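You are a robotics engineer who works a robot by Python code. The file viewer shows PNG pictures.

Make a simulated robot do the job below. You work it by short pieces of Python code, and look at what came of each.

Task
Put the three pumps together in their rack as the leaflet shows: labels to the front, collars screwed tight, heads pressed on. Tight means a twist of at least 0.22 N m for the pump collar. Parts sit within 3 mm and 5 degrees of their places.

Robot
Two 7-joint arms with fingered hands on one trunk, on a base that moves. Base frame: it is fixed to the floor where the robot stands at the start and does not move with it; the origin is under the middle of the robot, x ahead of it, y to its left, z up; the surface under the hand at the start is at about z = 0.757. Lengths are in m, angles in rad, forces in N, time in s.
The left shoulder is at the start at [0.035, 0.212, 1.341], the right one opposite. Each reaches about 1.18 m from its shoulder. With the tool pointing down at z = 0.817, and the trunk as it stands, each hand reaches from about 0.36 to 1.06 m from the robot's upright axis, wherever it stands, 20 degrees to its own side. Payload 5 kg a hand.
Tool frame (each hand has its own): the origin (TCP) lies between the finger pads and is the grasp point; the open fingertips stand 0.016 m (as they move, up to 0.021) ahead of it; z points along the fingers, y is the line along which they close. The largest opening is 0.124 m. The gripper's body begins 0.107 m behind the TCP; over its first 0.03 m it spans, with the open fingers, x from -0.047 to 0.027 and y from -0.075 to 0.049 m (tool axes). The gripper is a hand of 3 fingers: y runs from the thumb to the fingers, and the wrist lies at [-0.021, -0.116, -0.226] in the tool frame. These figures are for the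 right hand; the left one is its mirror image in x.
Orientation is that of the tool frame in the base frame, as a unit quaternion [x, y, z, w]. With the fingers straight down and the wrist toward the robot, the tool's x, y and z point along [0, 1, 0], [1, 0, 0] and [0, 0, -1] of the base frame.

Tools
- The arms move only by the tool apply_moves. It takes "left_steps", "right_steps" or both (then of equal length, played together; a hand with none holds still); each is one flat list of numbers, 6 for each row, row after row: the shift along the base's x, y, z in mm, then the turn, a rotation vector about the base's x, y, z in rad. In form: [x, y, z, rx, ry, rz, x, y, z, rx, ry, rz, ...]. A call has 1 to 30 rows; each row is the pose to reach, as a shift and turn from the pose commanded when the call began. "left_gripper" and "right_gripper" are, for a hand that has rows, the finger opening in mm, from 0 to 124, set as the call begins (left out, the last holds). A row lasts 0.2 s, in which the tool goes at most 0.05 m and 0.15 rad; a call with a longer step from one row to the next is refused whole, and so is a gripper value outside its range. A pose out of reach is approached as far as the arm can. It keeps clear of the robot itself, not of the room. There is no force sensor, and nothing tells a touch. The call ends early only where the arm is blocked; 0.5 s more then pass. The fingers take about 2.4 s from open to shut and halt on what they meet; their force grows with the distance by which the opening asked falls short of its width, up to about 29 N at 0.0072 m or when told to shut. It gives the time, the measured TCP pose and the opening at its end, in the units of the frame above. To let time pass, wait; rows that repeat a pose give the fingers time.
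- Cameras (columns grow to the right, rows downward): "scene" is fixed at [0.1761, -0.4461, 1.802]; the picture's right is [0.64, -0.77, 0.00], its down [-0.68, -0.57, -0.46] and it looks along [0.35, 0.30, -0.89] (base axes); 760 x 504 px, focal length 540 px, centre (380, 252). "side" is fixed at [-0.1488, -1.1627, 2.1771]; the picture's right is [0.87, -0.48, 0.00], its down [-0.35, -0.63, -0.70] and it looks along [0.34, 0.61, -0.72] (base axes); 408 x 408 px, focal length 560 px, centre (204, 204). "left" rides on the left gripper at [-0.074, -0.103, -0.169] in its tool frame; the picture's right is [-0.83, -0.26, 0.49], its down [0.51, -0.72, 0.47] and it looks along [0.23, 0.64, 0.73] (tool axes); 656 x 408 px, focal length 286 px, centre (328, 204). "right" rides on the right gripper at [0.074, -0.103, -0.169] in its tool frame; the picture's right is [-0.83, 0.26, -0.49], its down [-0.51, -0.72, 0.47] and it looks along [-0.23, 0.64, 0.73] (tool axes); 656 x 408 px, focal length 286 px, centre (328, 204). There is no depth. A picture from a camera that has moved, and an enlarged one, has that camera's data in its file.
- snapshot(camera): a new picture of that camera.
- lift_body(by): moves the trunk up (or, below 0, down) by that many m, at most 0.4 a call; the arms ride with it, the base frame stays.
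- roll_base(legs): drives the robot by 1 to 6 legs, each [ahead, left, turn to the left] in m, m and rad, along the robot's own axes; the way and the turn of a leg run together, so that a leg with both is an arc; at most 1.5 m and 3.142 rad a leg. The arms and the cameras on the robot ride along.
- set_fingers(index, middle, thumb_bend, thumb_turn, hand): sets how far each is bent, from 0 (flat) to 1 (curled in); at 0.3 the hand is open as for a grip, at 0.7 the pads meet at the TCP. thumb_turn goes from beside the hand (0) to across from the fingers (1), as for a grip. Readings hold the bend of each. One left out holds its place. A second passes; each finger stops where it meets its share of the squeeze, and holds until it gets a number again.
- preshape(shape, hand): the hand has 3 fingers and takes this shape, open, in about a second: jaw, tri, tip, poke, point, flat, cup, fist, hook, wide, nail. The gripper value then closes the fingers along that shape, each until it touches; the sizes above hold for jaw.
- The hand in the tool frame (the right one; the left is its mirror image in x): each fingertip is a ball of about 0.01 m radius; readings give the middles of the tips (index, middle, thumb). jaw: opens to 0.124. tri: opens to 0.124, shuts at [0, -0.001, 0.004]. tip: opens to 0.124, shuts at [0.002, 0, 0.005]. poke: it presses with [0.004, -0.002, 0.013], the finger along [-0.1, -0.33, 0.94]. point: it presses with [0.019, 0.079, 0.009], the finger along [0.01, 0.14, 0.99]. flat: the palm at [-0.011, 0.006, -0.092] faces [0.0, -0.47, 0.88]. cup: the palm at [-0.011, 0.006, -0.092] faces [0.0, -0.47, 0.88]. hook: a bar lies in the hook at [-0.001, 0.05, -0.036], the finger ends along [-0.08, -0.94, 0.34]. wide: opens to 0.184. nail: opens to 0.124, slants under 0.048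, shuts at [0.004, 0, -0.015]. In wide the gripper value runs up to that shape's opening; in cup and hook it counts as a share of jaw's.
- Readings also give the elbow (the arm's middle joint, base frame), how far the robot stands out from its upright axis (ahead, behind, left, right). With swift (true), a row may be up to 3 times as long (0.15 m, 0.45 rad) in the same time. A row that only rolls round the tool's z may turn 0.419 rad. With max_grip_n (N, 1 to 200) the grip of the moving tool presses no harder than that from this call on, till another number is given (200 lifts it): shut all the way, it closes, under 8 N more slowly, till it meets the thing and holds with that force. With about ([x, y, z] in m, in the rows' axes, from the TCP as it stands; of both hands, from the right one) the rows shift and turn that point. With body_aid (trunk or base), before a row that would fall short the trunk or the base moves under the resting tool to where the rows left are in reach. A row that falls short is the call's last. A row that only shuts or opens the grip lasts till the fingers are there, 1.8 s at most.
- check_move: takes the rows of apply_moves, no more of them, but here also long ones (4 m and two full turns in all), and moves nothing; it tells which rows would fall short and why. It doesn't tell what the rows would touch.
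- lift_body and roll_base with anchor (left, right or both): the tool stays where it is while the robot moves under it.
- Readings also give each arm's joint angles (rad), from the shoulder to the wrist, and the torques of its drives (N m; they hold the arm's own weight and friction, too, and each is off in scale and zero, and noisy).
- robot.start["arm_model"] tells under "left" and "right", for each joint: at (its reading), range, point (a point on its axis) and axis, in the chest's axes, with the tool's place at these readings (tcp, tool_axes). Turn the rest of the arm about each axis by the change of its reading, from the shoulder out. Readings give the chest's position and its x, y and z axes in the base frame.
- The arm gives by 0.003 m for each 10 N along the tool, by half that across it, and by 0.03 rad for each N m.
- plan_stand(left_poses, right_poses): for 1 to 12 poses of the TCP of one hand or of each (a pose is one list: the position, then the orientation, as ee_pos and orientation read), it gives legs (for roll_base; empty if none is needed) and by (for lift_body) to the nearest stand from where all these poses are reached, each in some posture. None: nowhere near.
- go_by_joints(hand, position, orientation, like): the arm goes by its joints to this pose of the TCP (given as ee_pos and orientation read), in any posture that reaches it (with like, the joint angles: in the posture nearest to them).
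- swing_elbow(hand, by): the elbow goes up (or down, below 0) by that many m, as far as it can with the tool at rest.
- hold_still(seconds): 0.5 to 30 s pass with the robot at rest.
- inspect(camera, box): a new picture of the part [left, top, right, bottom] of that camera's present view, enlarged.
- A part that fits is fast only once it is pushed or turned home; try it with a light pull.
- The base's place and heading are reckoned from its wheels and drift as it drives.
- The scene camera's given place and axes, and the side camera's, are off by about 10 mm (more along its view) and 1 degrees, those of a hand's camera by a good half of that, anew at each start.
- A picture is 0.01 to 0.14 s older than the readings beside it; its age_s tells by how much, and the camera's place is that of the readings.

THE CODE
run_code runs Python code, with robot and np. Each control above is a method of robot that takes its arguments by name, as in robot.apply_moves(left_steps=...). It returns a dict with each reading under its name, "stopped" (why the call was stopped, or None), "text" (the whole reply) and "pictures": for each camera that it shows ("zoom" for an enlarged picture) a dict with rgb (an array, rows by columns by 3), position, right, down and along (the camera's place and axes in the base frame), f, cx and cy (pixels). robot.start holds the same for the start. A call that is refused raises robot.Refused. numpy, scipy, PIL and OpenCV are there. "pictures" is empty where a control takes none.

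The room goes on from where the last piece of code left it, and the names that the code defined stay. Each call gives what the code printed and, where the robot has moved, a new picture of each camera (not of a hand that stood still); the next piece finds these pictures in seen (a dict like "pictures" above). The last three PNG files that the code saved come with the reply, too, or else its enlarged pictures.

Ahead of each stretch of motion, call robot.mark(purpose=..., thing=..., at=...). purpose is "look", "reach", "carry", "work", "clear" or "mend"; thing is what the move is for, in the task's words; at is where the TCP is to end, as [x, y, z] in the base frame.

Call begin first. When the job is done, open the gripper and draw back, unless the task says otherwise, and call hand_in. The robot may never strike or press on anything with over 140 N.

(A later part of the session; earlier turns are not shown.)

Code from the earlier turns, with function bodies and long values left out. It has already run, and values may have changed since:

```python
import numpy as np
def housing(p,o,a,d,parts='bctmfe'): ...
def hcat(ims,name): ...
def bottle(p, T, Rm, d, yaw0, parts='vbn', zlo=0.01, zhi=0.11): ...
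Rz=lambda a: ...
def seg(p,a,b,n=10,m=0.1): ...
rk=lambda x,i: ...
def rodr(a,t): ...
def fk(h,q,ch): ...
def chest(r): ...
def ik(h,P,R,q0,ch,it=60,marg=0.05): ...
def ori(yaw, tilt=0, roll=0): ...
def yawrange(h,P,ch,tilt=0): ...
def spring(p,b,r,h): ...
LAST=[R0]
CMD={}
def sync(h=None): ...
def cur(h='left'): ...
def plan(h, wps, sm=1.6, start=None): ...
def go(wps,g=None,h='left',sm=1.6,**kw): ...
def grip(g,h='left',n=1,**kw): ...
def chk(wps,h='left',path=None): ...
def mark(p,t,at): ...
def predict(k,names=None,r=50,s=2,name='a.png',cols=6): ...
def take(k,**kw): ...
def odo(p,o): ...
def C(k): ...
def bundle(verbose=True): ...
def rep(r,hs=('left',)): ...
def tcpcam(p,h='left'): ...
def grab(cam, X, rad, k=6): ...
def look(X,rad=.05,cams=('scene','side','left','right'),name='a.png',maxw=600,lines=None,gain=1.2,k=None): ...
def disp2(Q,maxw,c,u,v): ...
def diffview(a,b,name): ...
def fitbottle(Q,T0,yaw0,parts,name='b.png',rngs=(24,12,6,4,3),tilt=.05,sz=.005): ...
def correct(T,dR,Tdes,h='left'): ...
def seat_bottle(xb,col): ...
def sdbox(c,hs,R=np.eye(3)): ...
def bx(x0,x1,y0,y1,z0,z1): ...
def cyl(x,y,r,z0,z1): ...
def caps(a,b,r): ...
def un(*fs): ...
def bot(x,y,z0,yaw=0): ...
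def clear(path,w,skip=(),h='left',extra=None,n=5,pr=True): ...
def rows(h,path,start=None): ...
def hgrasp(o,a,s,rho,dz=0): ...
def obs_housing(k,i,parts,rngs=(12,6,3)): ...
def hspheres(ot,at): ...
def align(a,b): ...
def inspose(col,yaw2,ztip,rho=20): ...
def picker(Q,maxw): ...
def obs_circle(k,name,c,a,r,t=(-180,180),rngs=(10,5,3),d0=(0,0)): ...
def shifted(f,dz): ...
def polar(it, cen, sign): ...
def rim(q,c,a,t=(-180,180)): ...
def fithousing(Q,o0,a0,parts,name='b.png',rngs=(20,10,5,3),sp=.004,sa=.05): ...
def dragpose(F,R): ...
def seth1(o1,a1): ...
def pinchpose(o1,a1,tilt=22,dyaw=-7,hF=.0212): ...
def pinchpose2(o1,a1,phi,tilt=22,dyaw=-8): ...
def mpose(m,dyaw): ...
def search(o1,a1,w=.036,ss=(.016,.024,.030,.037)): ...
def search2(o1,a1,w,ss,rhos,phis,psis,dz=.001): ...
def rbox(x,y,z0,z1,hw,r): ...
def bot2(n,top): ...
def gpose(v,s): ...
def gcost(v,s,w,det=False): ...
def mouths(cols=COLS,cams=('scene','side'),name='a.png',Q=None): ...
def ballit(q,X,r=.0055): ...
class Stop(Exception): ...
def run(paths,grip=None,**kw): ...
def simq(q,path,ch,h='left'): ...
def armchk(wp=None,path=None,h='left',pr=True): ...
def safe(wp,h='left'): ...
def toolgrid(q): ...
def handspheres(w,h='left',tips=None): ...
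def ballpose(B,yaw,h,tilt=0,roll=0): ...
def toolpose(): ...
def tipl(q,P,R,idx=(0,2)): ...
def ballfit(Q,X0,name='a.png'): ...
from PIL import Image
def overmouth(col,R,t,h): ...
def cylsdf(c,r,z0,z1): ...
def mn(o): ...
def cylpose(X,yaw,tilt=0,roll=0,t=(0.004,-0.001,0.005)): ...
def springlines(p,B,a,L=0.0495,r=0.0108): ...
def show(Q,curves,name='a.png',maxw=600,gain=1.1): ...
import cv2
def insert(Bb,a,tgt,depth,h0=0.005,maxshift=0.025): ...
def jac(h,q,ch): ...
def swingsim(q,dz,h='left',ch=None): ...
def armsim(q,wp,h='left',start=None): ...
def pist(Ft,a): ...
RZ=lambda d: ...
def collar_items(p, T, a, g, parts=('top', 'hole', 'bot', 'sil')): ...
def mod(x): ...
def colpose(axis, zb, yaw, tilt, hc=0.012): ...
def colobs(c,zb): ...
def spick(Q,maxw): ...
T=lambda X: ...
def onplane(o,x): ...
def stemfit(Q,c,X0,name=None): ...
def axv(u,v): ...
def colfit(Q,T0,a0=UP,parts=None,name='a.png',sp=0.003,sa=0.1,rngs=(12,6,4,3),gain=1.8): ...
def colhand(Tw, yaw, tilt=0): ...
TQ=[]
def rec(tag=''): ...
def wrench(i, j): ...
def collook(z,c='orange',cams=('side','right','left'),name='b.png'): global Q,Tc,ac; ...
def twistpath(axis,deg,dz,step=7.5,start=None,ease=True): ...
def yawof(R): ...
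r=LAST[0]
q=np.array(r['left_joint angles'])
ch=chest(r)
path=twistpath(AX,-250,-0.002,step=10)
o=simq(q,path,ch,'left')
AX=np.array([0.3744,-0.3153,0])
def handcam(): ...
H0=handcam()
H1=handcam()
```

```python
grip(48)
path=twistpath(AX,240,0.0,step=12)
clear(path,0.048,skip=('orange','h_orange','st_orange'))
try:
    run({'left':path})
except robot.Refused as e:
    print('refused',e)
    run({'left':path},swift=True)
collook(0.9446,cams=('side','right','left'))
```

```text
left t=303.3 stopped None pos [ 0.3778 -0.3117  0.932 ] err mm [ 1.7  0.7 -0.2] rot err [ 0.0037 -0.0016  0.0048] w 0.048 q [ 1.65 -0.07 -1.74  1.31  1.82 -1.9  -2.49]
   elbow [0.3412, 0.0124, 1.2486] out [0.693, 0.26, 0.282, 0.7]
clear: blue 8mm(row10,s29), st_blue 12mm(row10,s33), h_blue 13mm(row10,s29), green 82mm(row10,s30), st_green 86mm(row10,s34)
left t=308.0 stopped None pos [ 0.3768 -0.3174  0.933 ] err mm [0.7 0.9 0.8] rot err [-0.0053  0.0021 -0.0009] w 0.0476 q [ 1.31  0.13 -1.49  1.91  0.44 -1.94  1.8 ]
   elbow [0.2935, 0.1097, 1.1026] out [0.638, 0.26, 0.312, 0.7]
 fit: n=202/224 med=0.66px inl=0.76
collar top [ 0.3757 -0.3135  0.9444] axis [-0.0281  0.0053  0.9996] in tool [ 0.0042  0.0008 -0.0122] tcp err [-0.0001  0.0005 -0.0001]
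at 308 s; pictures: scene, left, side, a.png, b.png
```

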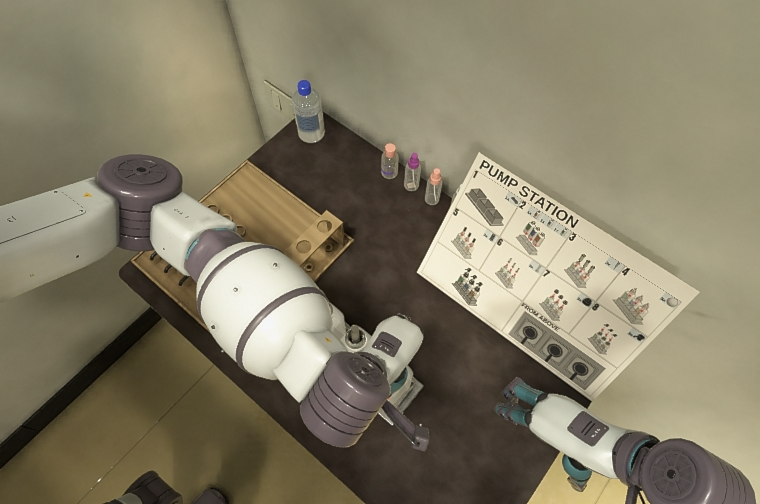

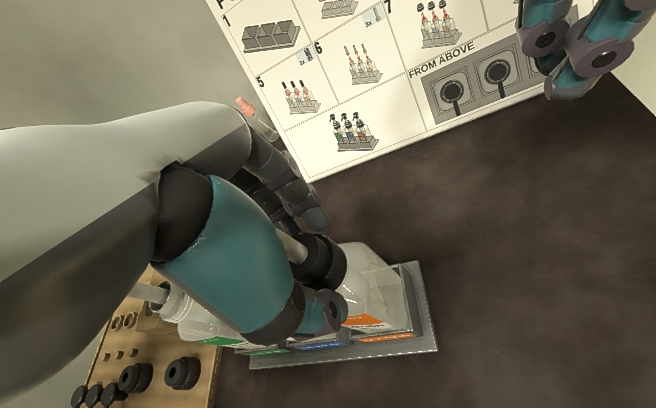

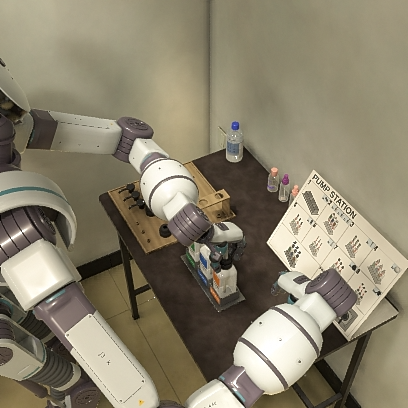

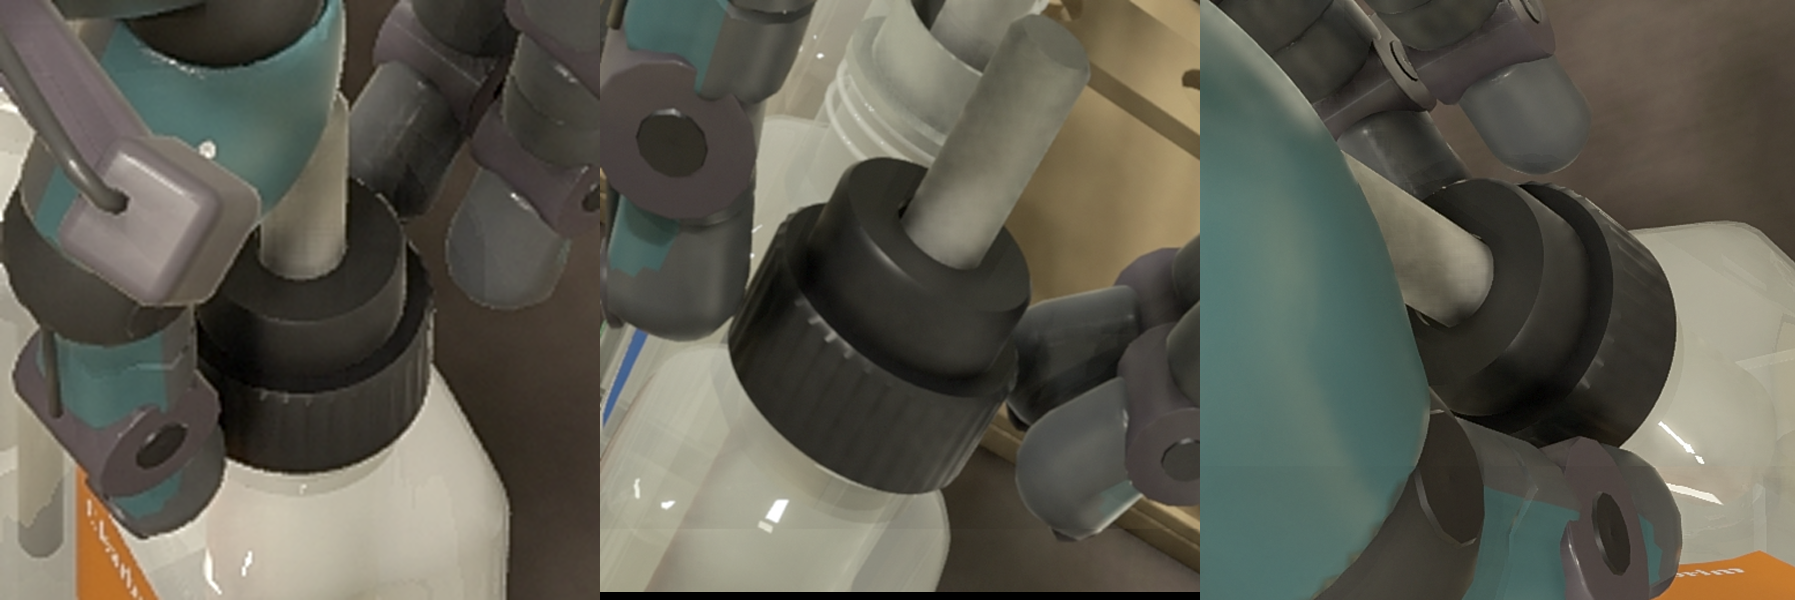

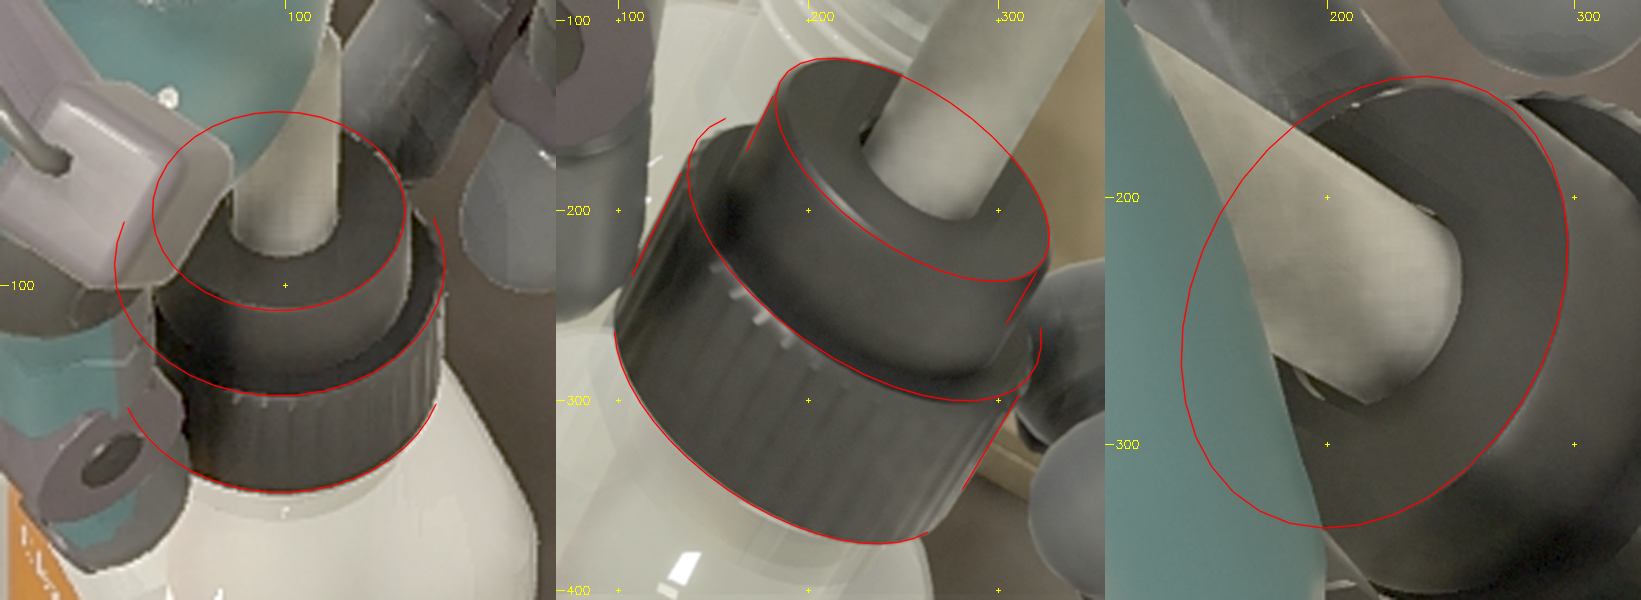

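```python
def rackpic():
    p=robot.inspect(camera='scene',box=(380,385,430,430))['pictures']['zoom']
    p2=robot.inspect(camera='side',box=(205,285,250,315))['pictures']['zoom']
    return [cv2.cvtColor(x['rgb'],cv2.COLOR_RGB2GRAY).astype(np.float32) for x in (p,p2)]
def rackshift(A,B):
    out=[]
    for a_,b_ in zip(A,B):
        w=cv2.createHanningWindow(a_.shape[::-1],cv2.CV_32F)
        ga,gb=[cv2.GaussianBlur(x,(0,0),3) for x in (a_,b_)]
        out.append(np.round(cv2.phaseCorrelate(ga,gb,w)[0],1))
    return out
RP=rackpic(); print([x.shape for x in RP])
AX=np.array([0.3751,-0.3146,0])
P=CMD['left'][0].copy(); R=CMD['left'][1]; P[:2]=AX[:2]-(R@np.array([0.0035,-0.0008,0]))[:2]; P[2]=0.9318
print(P-CMD['left'][0])
run({'left':[(P,R)]},{'left':0},max_grip_n=15); grip(0)
rec('g2'); print(LAST[0]['left_fingertips'])
for seg in (120,60,60):
    run({'left':twistpath(AX,-seg,-seg*0.0045/360,step=8)}); rec('s')
    sh=rackshift(RP,rackpic()); print(LAST[0]['left_joint torques'],LAST[0]['left_fingertips'],sh)
    if max(np.abs(s).max() for s in sh)>12: break
collook(0.9415,cams=('scene','side','right'))
```

```text
[(504, 760), (408, 408)]
[ 0.0007  0.0005 -0.0004]
left t=309.1 stopped None pos [ 0.3786 -0.3183  0.9313] err mm [ 1.8 -0.5 -0.5] rot err [-0.0022 -0.0003 -0.0009] w 0.0322 q [ 1.31  0.13 -1.49  1.91  0.44 -1.94  1.79]
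   elbow [0.2914, 0.1098, 1.1009] out [0.638, 0.26, 0.312, 0.7]
left t=309.8 stopped None pos [ 0.3785 -0.3183  0.9312] err mm [ 1.7 -0.5 -0.6] rot err [-0.0022 -0.0003 -0.0009] w 0.0308 q [ 1.31  0.13 -1.49  1.91  0.44 -1.94  1.8 ]
   elbow [0.2914, 0.1098, 1.1009] out [0.638, 0.26, 0.312, 0.7]
[[-0.0089, 0.024, 0.0053], [0.0157, 0.0251, 0.0052], [0.0003, -0.029, 0.0039]]
left t=313.5 stopped None pos [ 0.372  -0.3148  0.9297] err mm [ 0.5 -0.3 -0.6] rot err [-0.0069 -0.0008 -0.0012] w 0.0313 q [ 1.61  0.36 -1.69  1.75  1.64 -0.83 -0.55]
   elbow [0.3228, 0.2188, 1.2298] out [0.661, 0.26, 0.42, 0.7]
[41.85, 0.03, 16.6, 6.18, 0.29, 1.06, -0.01] [[-0.0089, 0.024, 0.0053], [0.0147, 0.025, 0.0047], [0.0006, -0.0288, 0.0036]] [array([  0.1, -45.1]), array([-0., -0.])]
 fit: n=177/268 med=1.08px inl=0.63
collar top [ 0.3746 -0.313   0.9399] axis [-0.0637  0.0248  0.9977] in tool [ 0.0025 -0.0023 -0.0097] tcp err [ 0.0001 -0.0002 -0.0001]
at 313 s; pictures: scene, left, side, a.png, b.png
```

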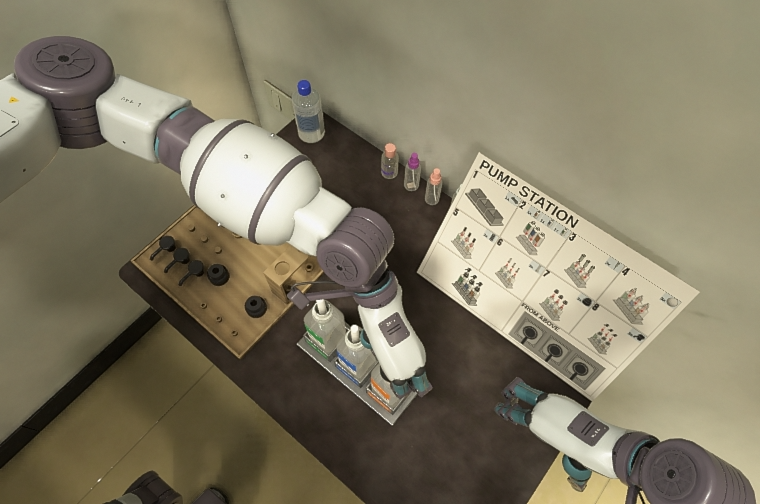

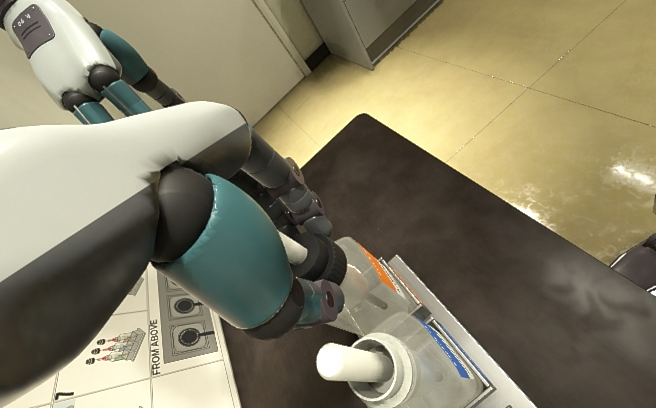

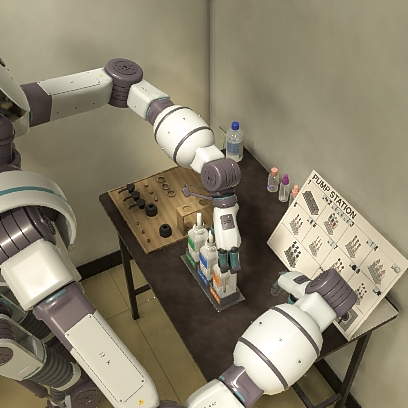

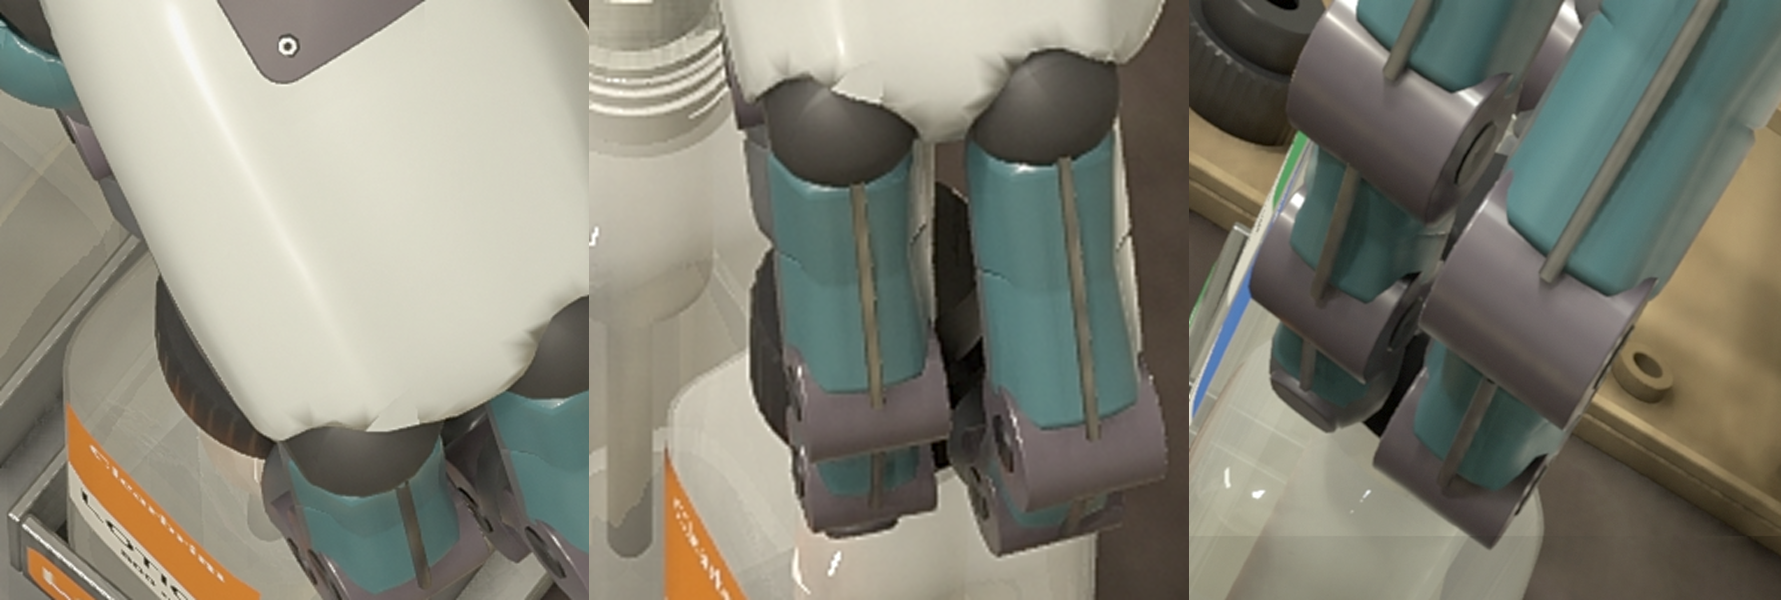

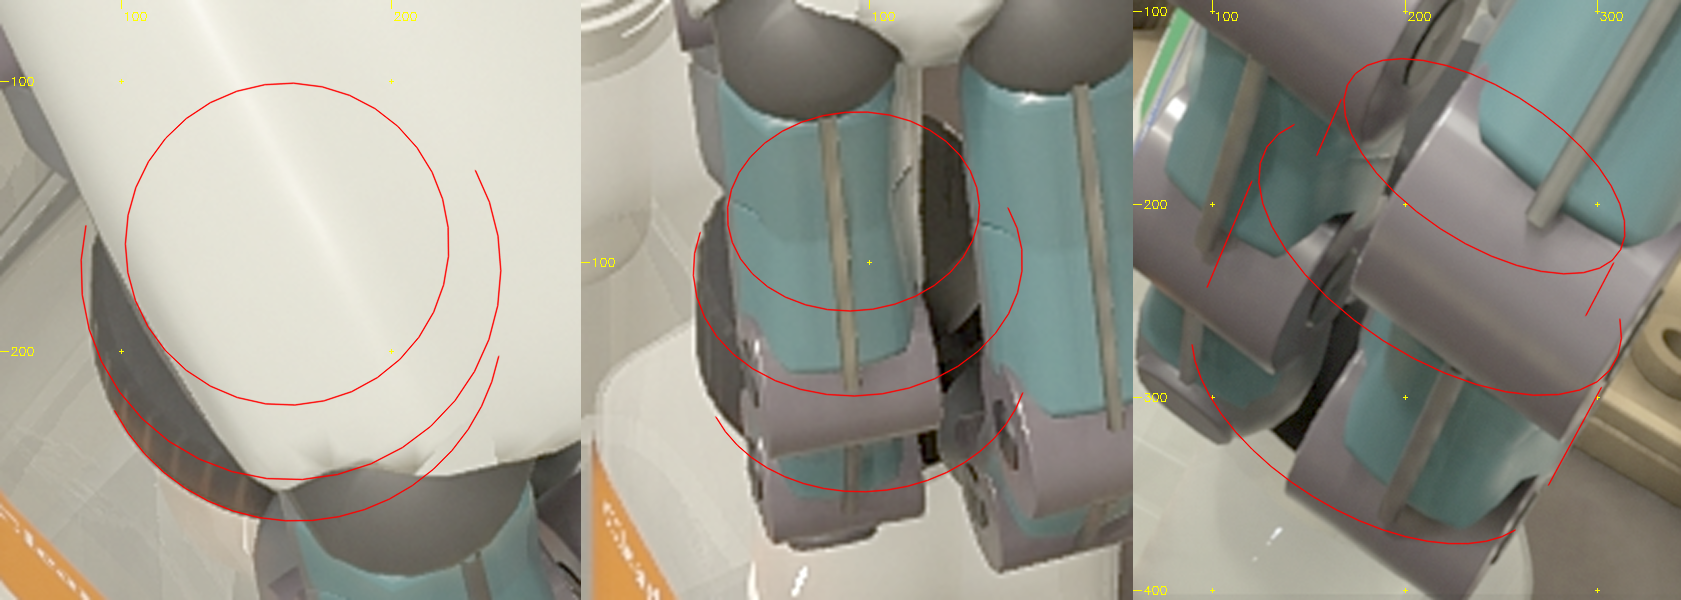

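```python
def rackpic():
    p2=robot.inspect(camera='side',box=(205,290,245,315))['pictures']['zoom']
    p3=robot.inspect(camera='side',box=(175,250,197,275))['pictures']['zoom']
    return [cv2.cvtColor(x['rgb'],cv2.COLOR_RGB2GRAY).astype(np.float32) for x in (p2,p3)]
RP=rackpic()
for seg in (60,60):
    run({'left':twistpath(AX,-seg,-seg*0.0045/360,step=8)}); rec('s')
    sh=rackshift(RP,rackpic()); print(LAST[0]['left_joint torques'],LAST[0]['left_fingertips'],sh)
    if max(np.abs(s).max() for s in sh)>12: break
collook(0.9415,cams=('scene','side','right'))
```

```text
left t=315.6 stopped None pos [ 0.3748 -0.3112  0.9292] err mm [ 1.4  0.2 -0.3] rot err [-0.003   0.0068  0.0047] w 0.0313 q [ 1.58  0.14 -1.62  1.4   1.98 -1.47 -1.66]
   elbow [0.3375, 0.1123, 1.2176] out [0.73, 0.26, 0.315, 0.7]
[43.86, -1.94, 14.86, 6.24, 0.79, -0.45, 0.08] [[-0.0089, 0.024, 0.0053], [0.0147, 0.025, 0.0047], [0.0006, -0.0288, 0.0036]] [array([ 0.1, -0.1]), array([0., 0.])]
left t=317.9 stopped None pos [ 0.3782 -0.3121  0.9294] err mm [ 1.2 -0.5  0.6] rot err [-0.0024  0.0024 -0.0041] w 0.0312 q [ 1.65 -0.07 -1.74  1.31  1.81 -1.9  -2.5 ]
   elbow [0.3389, 0.0128, 1.2466] out [0.694, 0.26, 0.282, 0.7]
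[42.44, -2.52, 13.16, 4.61, -0.09, -0.94, 0.08] [[-0.0089, 0.024, 0.0053], [0.0147, 0.025, 0.0047], [0.0006, -0.0288, 0.0036]] [array([ 0.1, -0.1]), array([ 0., -0.])]
 fit: n=218/268 med=0.90px inl=0.74
collar top [ 0.3764 -0.3136  0.9425] axis [-0.0062  0.0131  0.9999] in tool [ 0.0017 -0.0009 -0.0134] tcp err [-0.0001 -0.0003  0.0003]
at 318 s; pictures: scene, left, side, a.png, b.png
```

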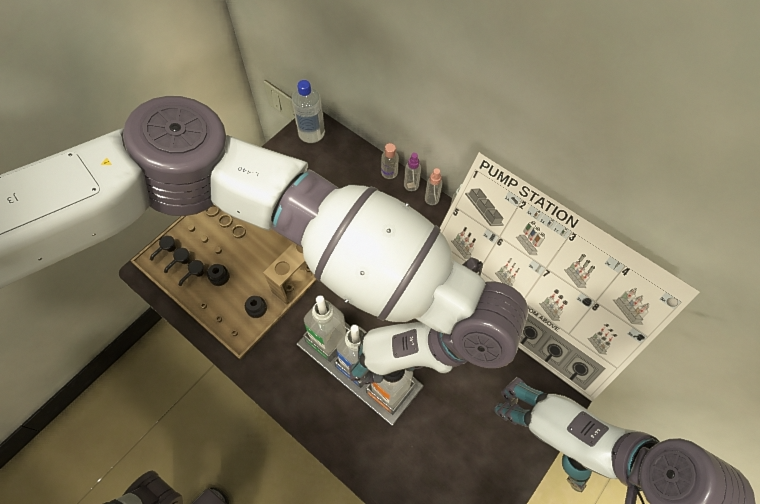

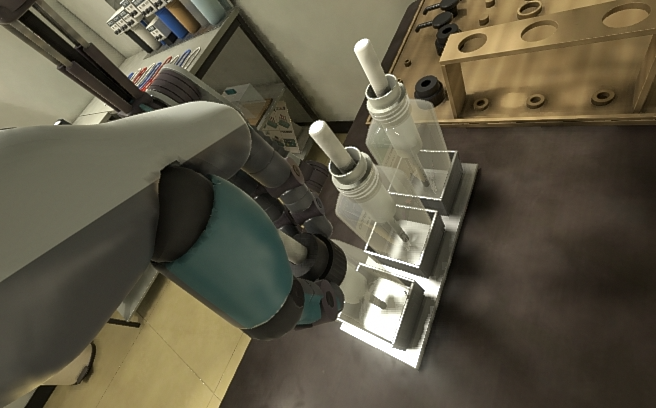

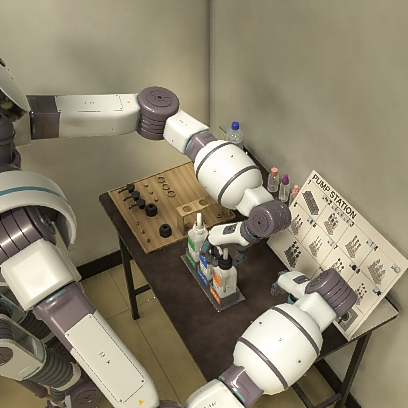

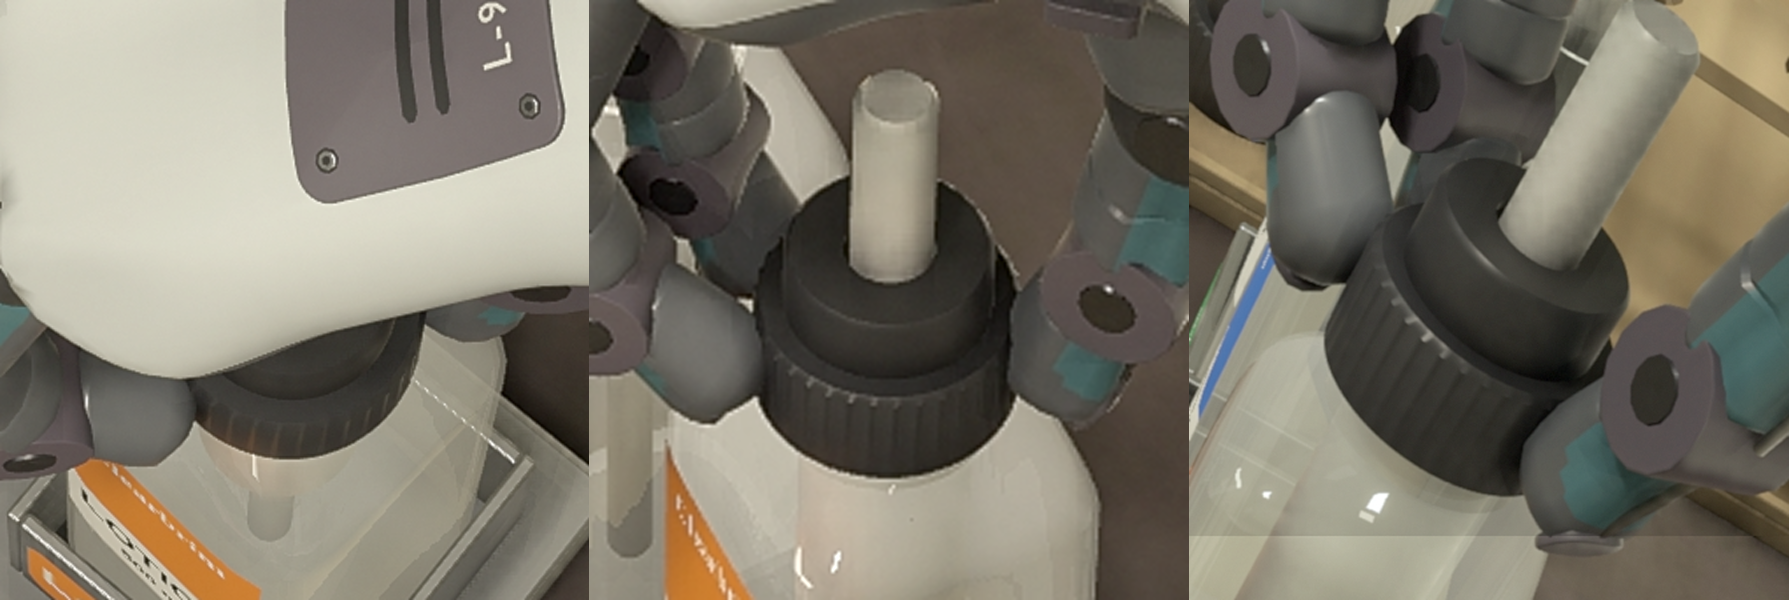

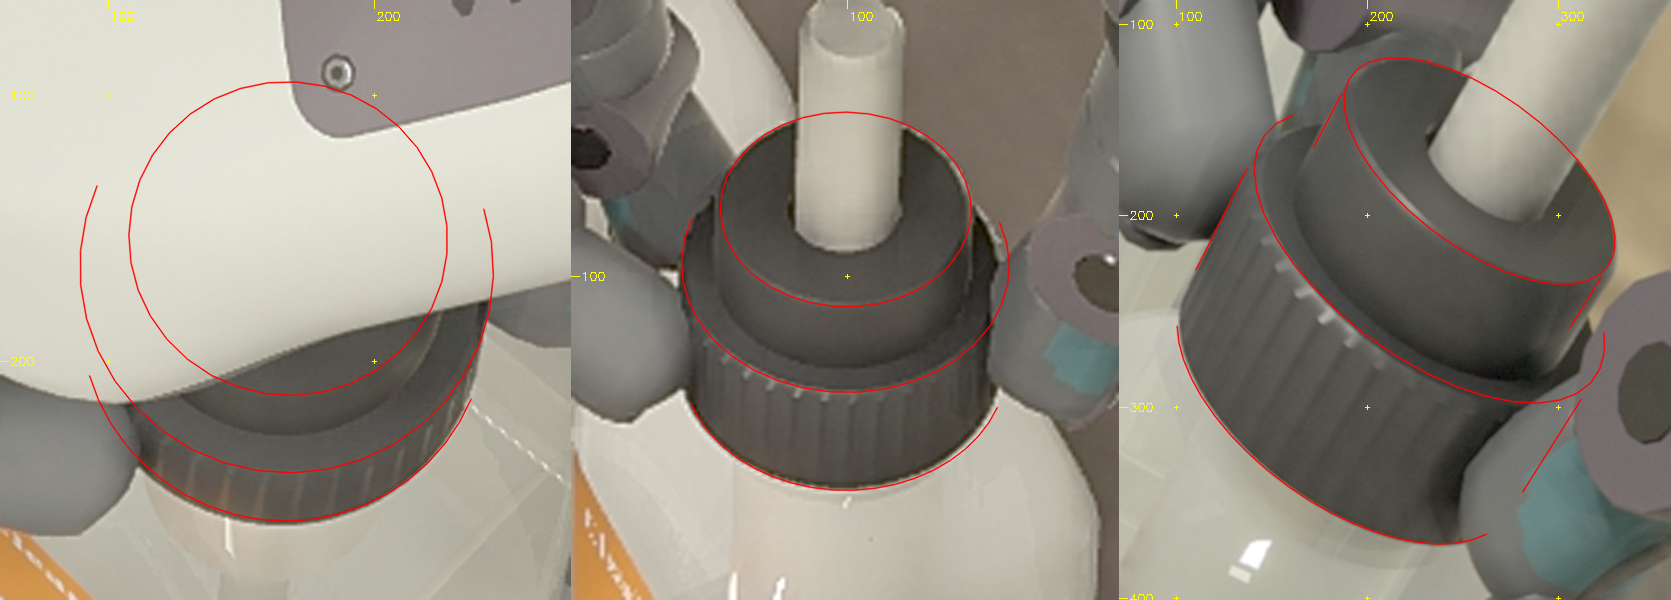

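```python
def regrip(ax,ztop,deg,force=15,w=48,step=13):
    grip(w)
    path=twistpath(ax,deg,0.0,step=step)
    P,R=path[-1]; d=np.r_[ax[:2]-(P+R@np.array([0.003,-0.0008,0]))[:2],ztop-0.0128-P[2]]
    assert np.linalg.norm(d)<0.004,d
    path=[(p+d*(i+1)/len(path),r_) for i,(p,r_) in enumerate(path)]
    run({'left':path})
    grip(0,max_grip_n=force)
AX=np.array([0.3754,-0.3143,0])
regrip(AX,0.9425,240); rec('g3')
print([ (i,t[0],round(yawof(t[5]))) for i,t in enumerate(TQ)])
for seg,ref in ((120,5),(60,6),(60,7)):
    run({'left':twistpath(AX,-seg,-seg*0.0035/360,step=8)}); rec('s')
    sh=rackshift(RP,rackpic()); w=wrench(ref,len(TQ)-1)
    print(LAST[0]['left_joint torques'],LAST[0]['left_fingertips'],sh,'wrench',w.round(2))
    if max(np.abs(s).max() for s in sh)>12 or abs(w[5])>0.2: break
collook(0.9405,cams=('scene','side','right'))
```

```text
left t=319.2 stopped None pos [ 0.3782 -0.3121  0.9284] err mm [ 1.2 -0.5 -0.4] rot err [-0.0024  0.0024 -0.0015] w 0.0471 q [ 1.65 -0.07 -1.74  1.31  1.81 -1.9  -2.5 ]
   elbow [0.3389, 0.0128, 1.2466] out [0.694, 0.26, 0.282, 0.7]
left t=323.7 stopped None pos [ 0.3784 -0.3181  0.9298] err mm [ 1.5 -1.1  0.1] rot err [-0.0034 -0.0019  0.0035] w 0.0475 q [ 1.29  0.13 -1.48  1.9   0.42 -1.95  1.78]
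   elbow [0.2873, 0.1117, 1.0965] out [0.637, 0.26, 0.312, 0.7]
left t=324.8 stopped None pos [ 0.3785 -0.3182  0.9299] err mm [ 1.6 -1.2  0.2] rot err [ 0.001  -0.0027 -0.0009] w 0.0341 q [ 1.29  0.13 -1.48  1.9   0.42 -1.95  1.78]
   elbow [0.285, 0.1119, 1.1003] out [0.637, 0.26, 0.312, 0.7]
[(0, 'free', 15), (1, 'down4', 15), (2, 't80', -65), (3, 't240', 135), (4, 'g2', 15), (5, 's', -105), (6, 's', -165), (7, 's', 135), (8, 'g3', 15)]
left t=328.5 stopped None pos [ 0.3735 -0.3145  0.9287] err mm [ 1.2 -0.2  0.2] rot err [ 0.0028 -0.0041 -0.0031] w 0.0321 q [ 1.6   0.36 -1.68  1.75  1.63 -0.84 -0.56]
   elbow [0.3261, 0.2177, 1.2303] out [0.661, 0.26, 0.419, 0.7]
[39.74, 0.81, 16.09, 6.86, -0.02, 0.63, -0.06] [[-0.0084, 0.0229, 0.0049], [0.015, 0.0226, 0.0043], [-0.0001, -0.0296, 0.004]] [array([ 0.1, -0.2]), array([ 0., -0.])] wrench [ 2.83 -2.18  0.66  0.07  0.84 -0.42]
 fit: n=171/268 med=1.15px inl=0.63
collar top [ 0.374  -0.3129  0.9389] axis [-0.0709  0.0373  0.9968] in tool [ 0.0013 -0.0017 -0.0104] tcp err [ 0.0001  0.     -0.0001]
at 328 s; pictures: scene, left, side, a.png, b.png
```

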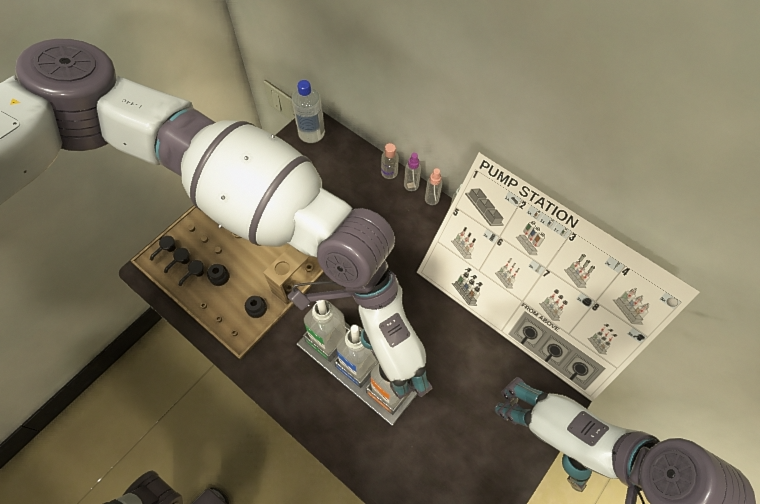

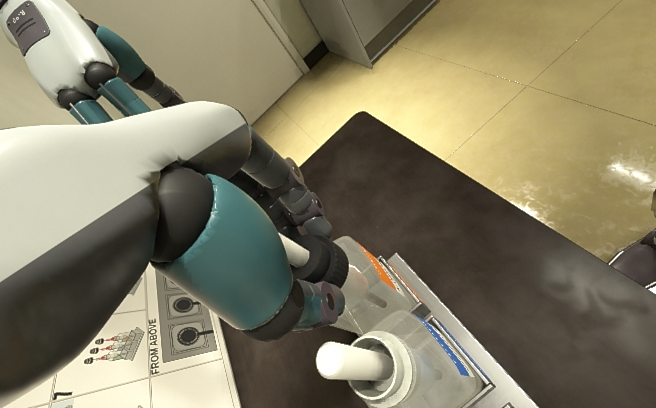

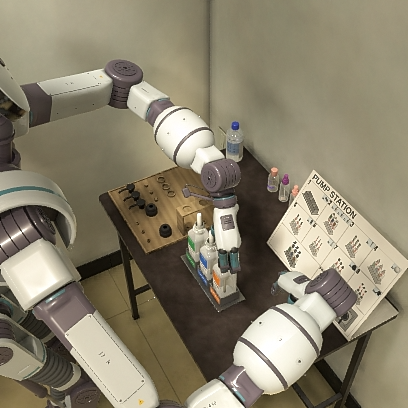

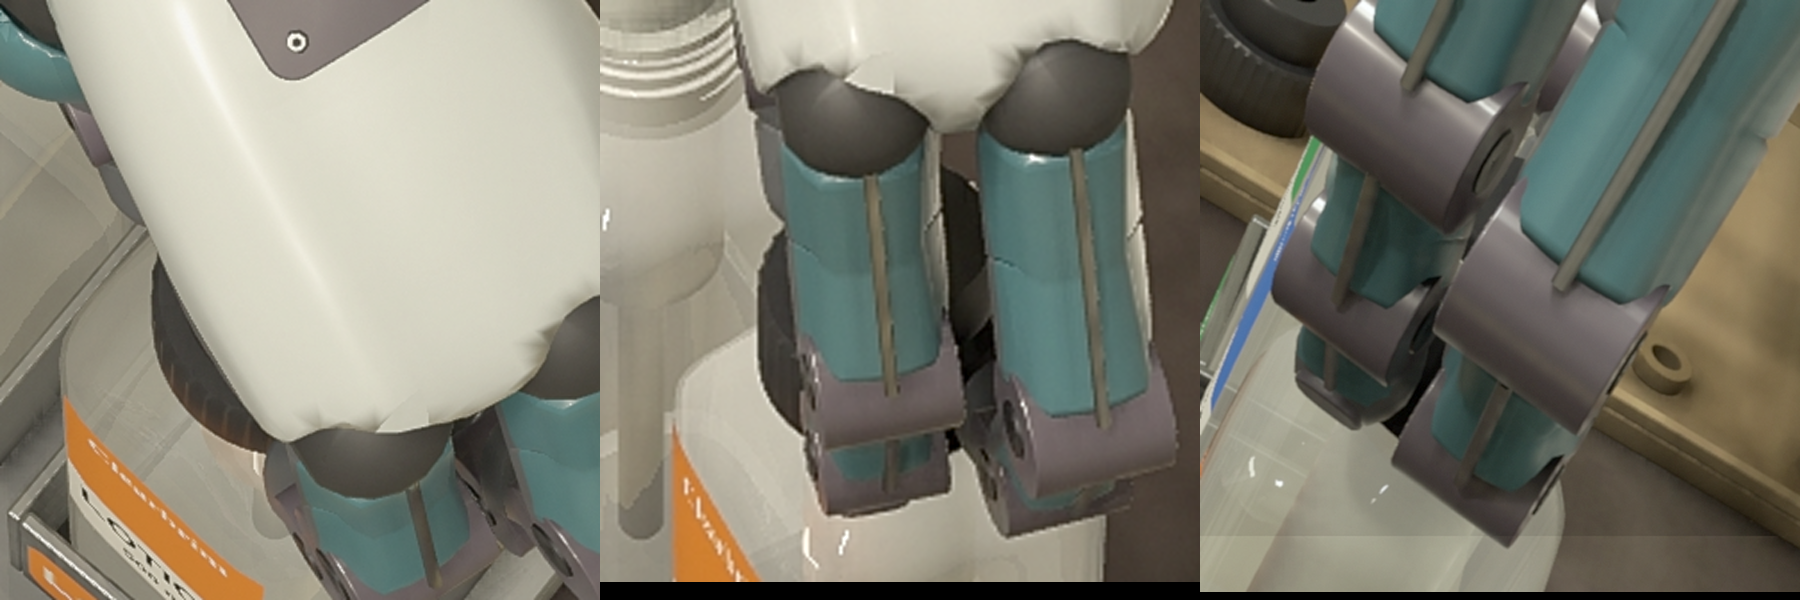

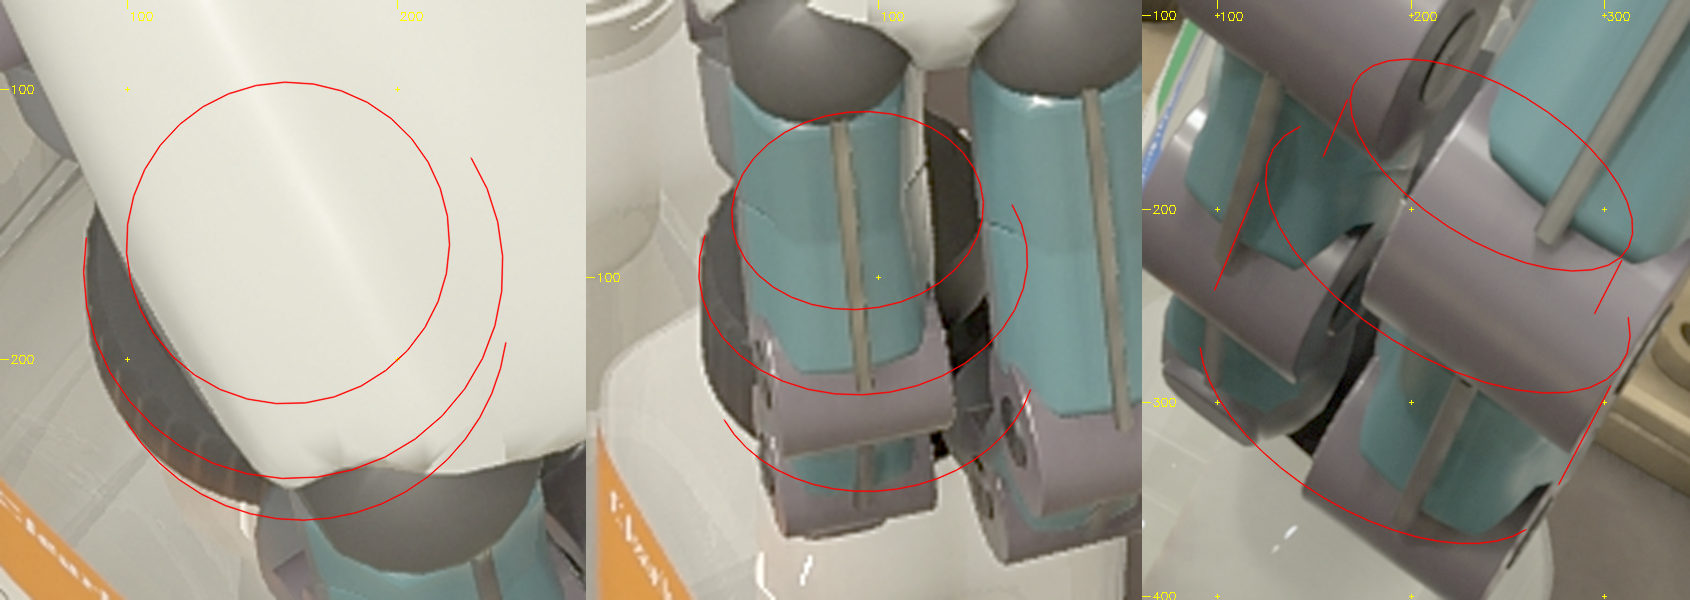

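```python
for seg,ref in ((60,6),(60,7)):
    run({'left':twistpath(AX,-seg,-seg*0.003/360,step=8)}); rec('s')
    sh=rackshift(RP,rackpic()); w=wrench(ref,len(TQ)-1)
    d7=TQ[-1][2][6]-TQ[ref][2][6]
    print(LAST[0]['left_joint torques'],LAST[0]['left_fingertips'],sh,'wrench',w.round(2),'d7',d7)
    if max(np.abs(s).max() for s in sh)>12 or d7<-0.2: break
collook(0.9405,cams=('scene','side','right'))
```

```text
left t=330.7 stopped None pos [ 0.3754 -0.3124  0.9292] err mm [ 1.5 -0.8  1.2] rot err [-0.0062 -0.0008  0.0047] w 0.0313 q [ 1.58  0.14 -1.62  1.41  1.98 -1.46 -1.66]
   elbow [0.3386, 0.1136, 1.218] out [0.73, 0.26, 0.316, 0.7]
[44.46, -1.15, 15.44, 5.25, 0.46, -0.29, -0.14] [[-0.0084, 0.0229, 0.0049], [0.0157, 0.0228, 0.0053], [-0.0001, -0.0296, 0.004]] [array([-0. , -0.1]), array([ 0., -0.])] wrench [-2.81  0.23  0.11  0.1  -0.28  0.15] d7 -0.22000000000000003
 fit: n=192/268 med=1.12px inl=0.64
collar top [ 0.3776 -0.3125  0.94  ] axis [0.0436 0.0153 0.9989] in tool [ 0.0016 -0.0031 -0.0115] tcp err [ 0.0004 -0.0002  0.0005]
at 331 s; pictures: scene, left, side, a.png, b.png
```

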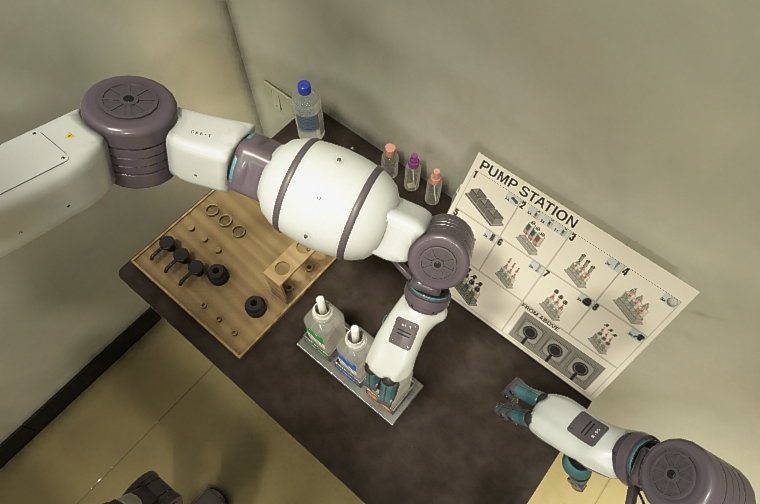

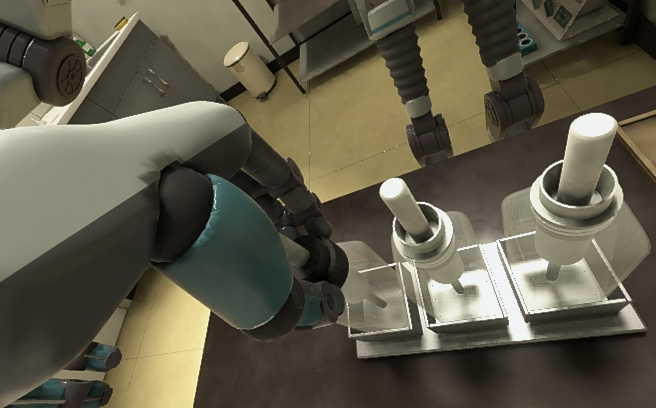

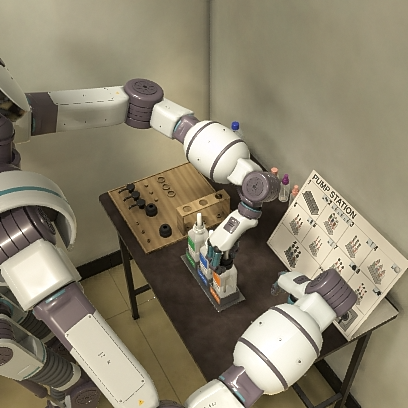

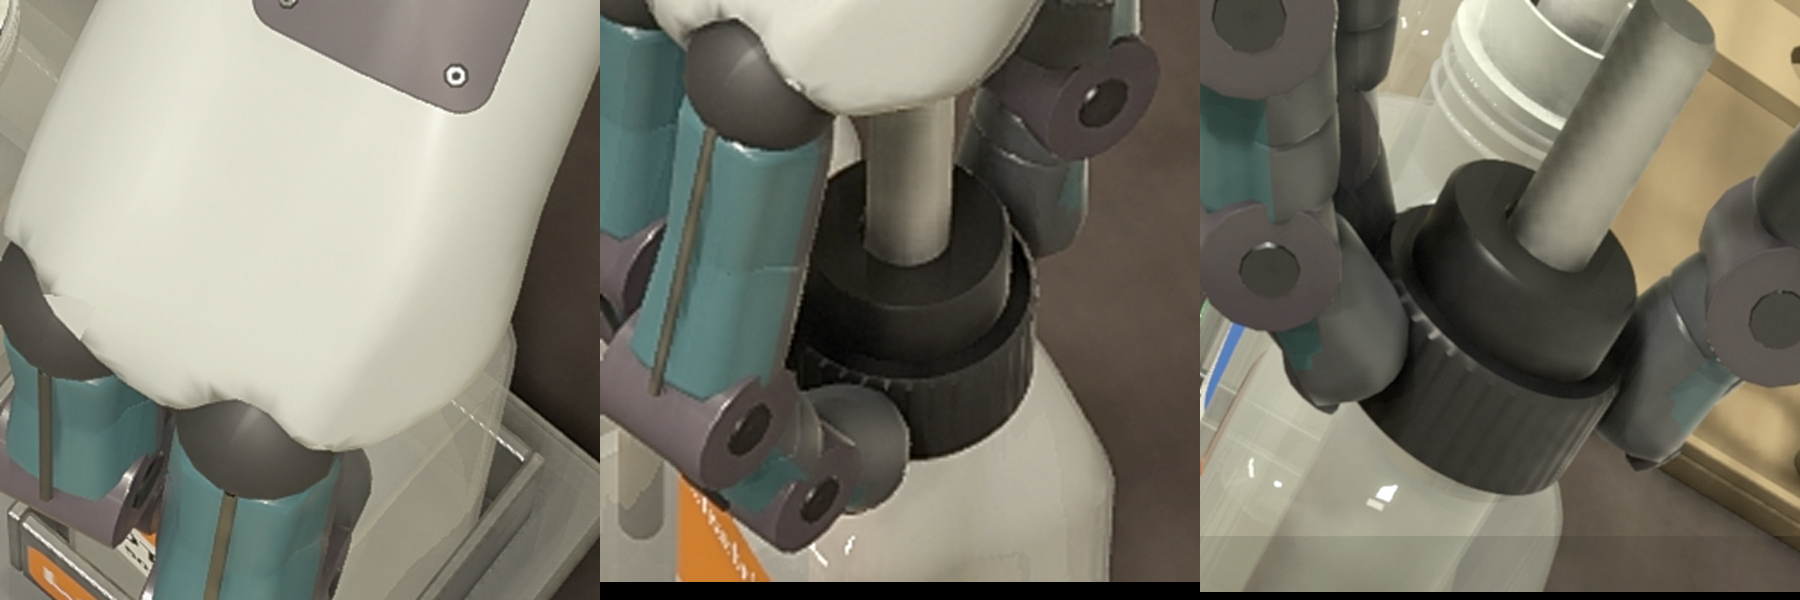

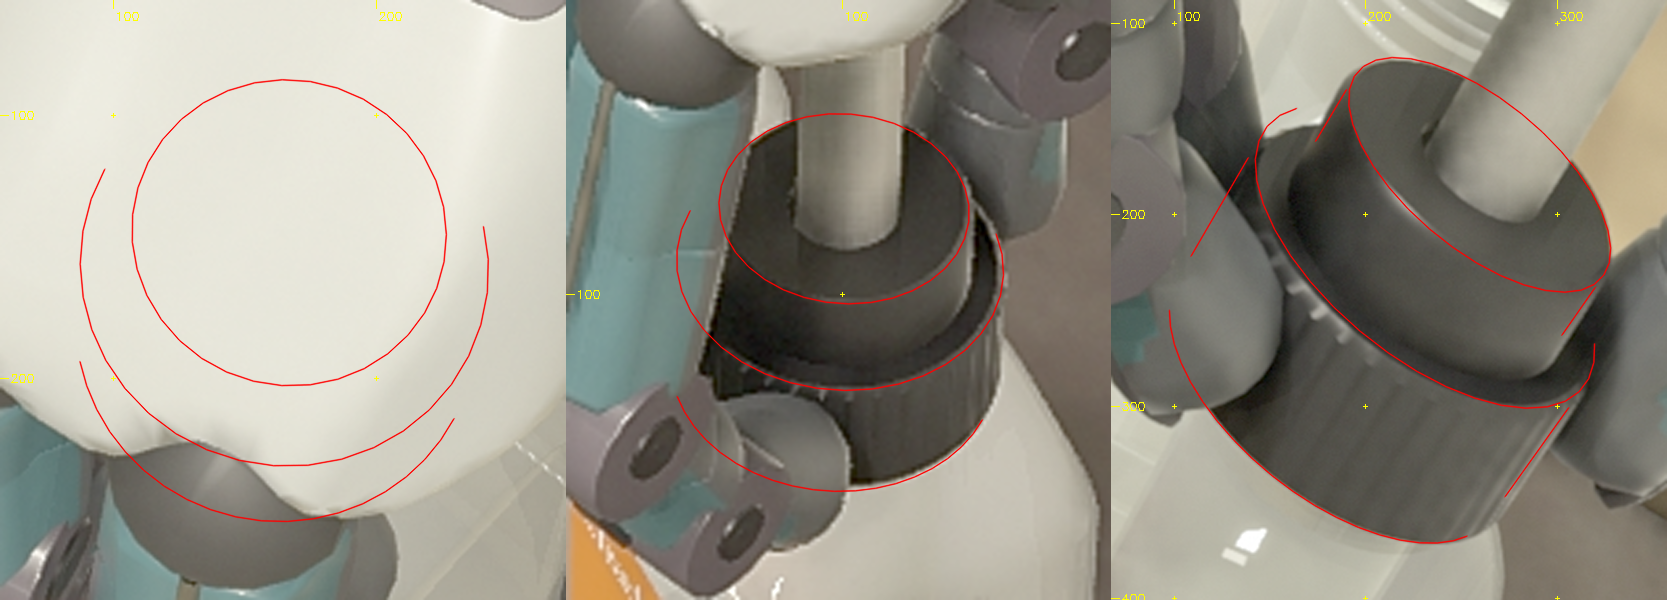

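```python
for i in range(6):
    r=robot.snapshot(camera='side'); print(r.get('left_joint torques'),r.get('time_s'))
for t in TQ: print(t[0],round(yawof(t[5])),t[2])
```

```text
None None
None None
None None
None None
None None
None None
free 15 [37.92 -1.59 14.78  5.76 -1.55 -0.34  0.02]
down4 15 [35.86 -2.43 14.2   5.69 -1.23 -0.12  0.07]
t80 -65 [36.59  1.47 12.76  4.08 -0.57  0.81 -0.11]
t240 135 [40.77 -2.97 12.63  4.38  0.09 -0.85  0.07]
g2 15 [35.36 -6.27 14.32  8.43 -1.52 -0.11 -0.03]
s -105 [41.85  0.03 16.6   6.18  0.29  1.06 -0.01]
s -165 [43.86 -1.94 14.86  6.24  0.79 -0.45  0.08]
s 135 [42.44 -2.52 13.16  4.61 -0.09 -0.94  0.08]
g3 15 [34.96 -5.9  13.75  9.56 -1.61 -0.05  0.19]
s -105 [39.74  0.81 16.09  6.86 -0.02  0.63 -0.06]
s -165 [44.46 -1.15 15.44  5.25  0.46 -0.29 -0.14]
at 331 s; pictures: none, as the robot has not moved
```

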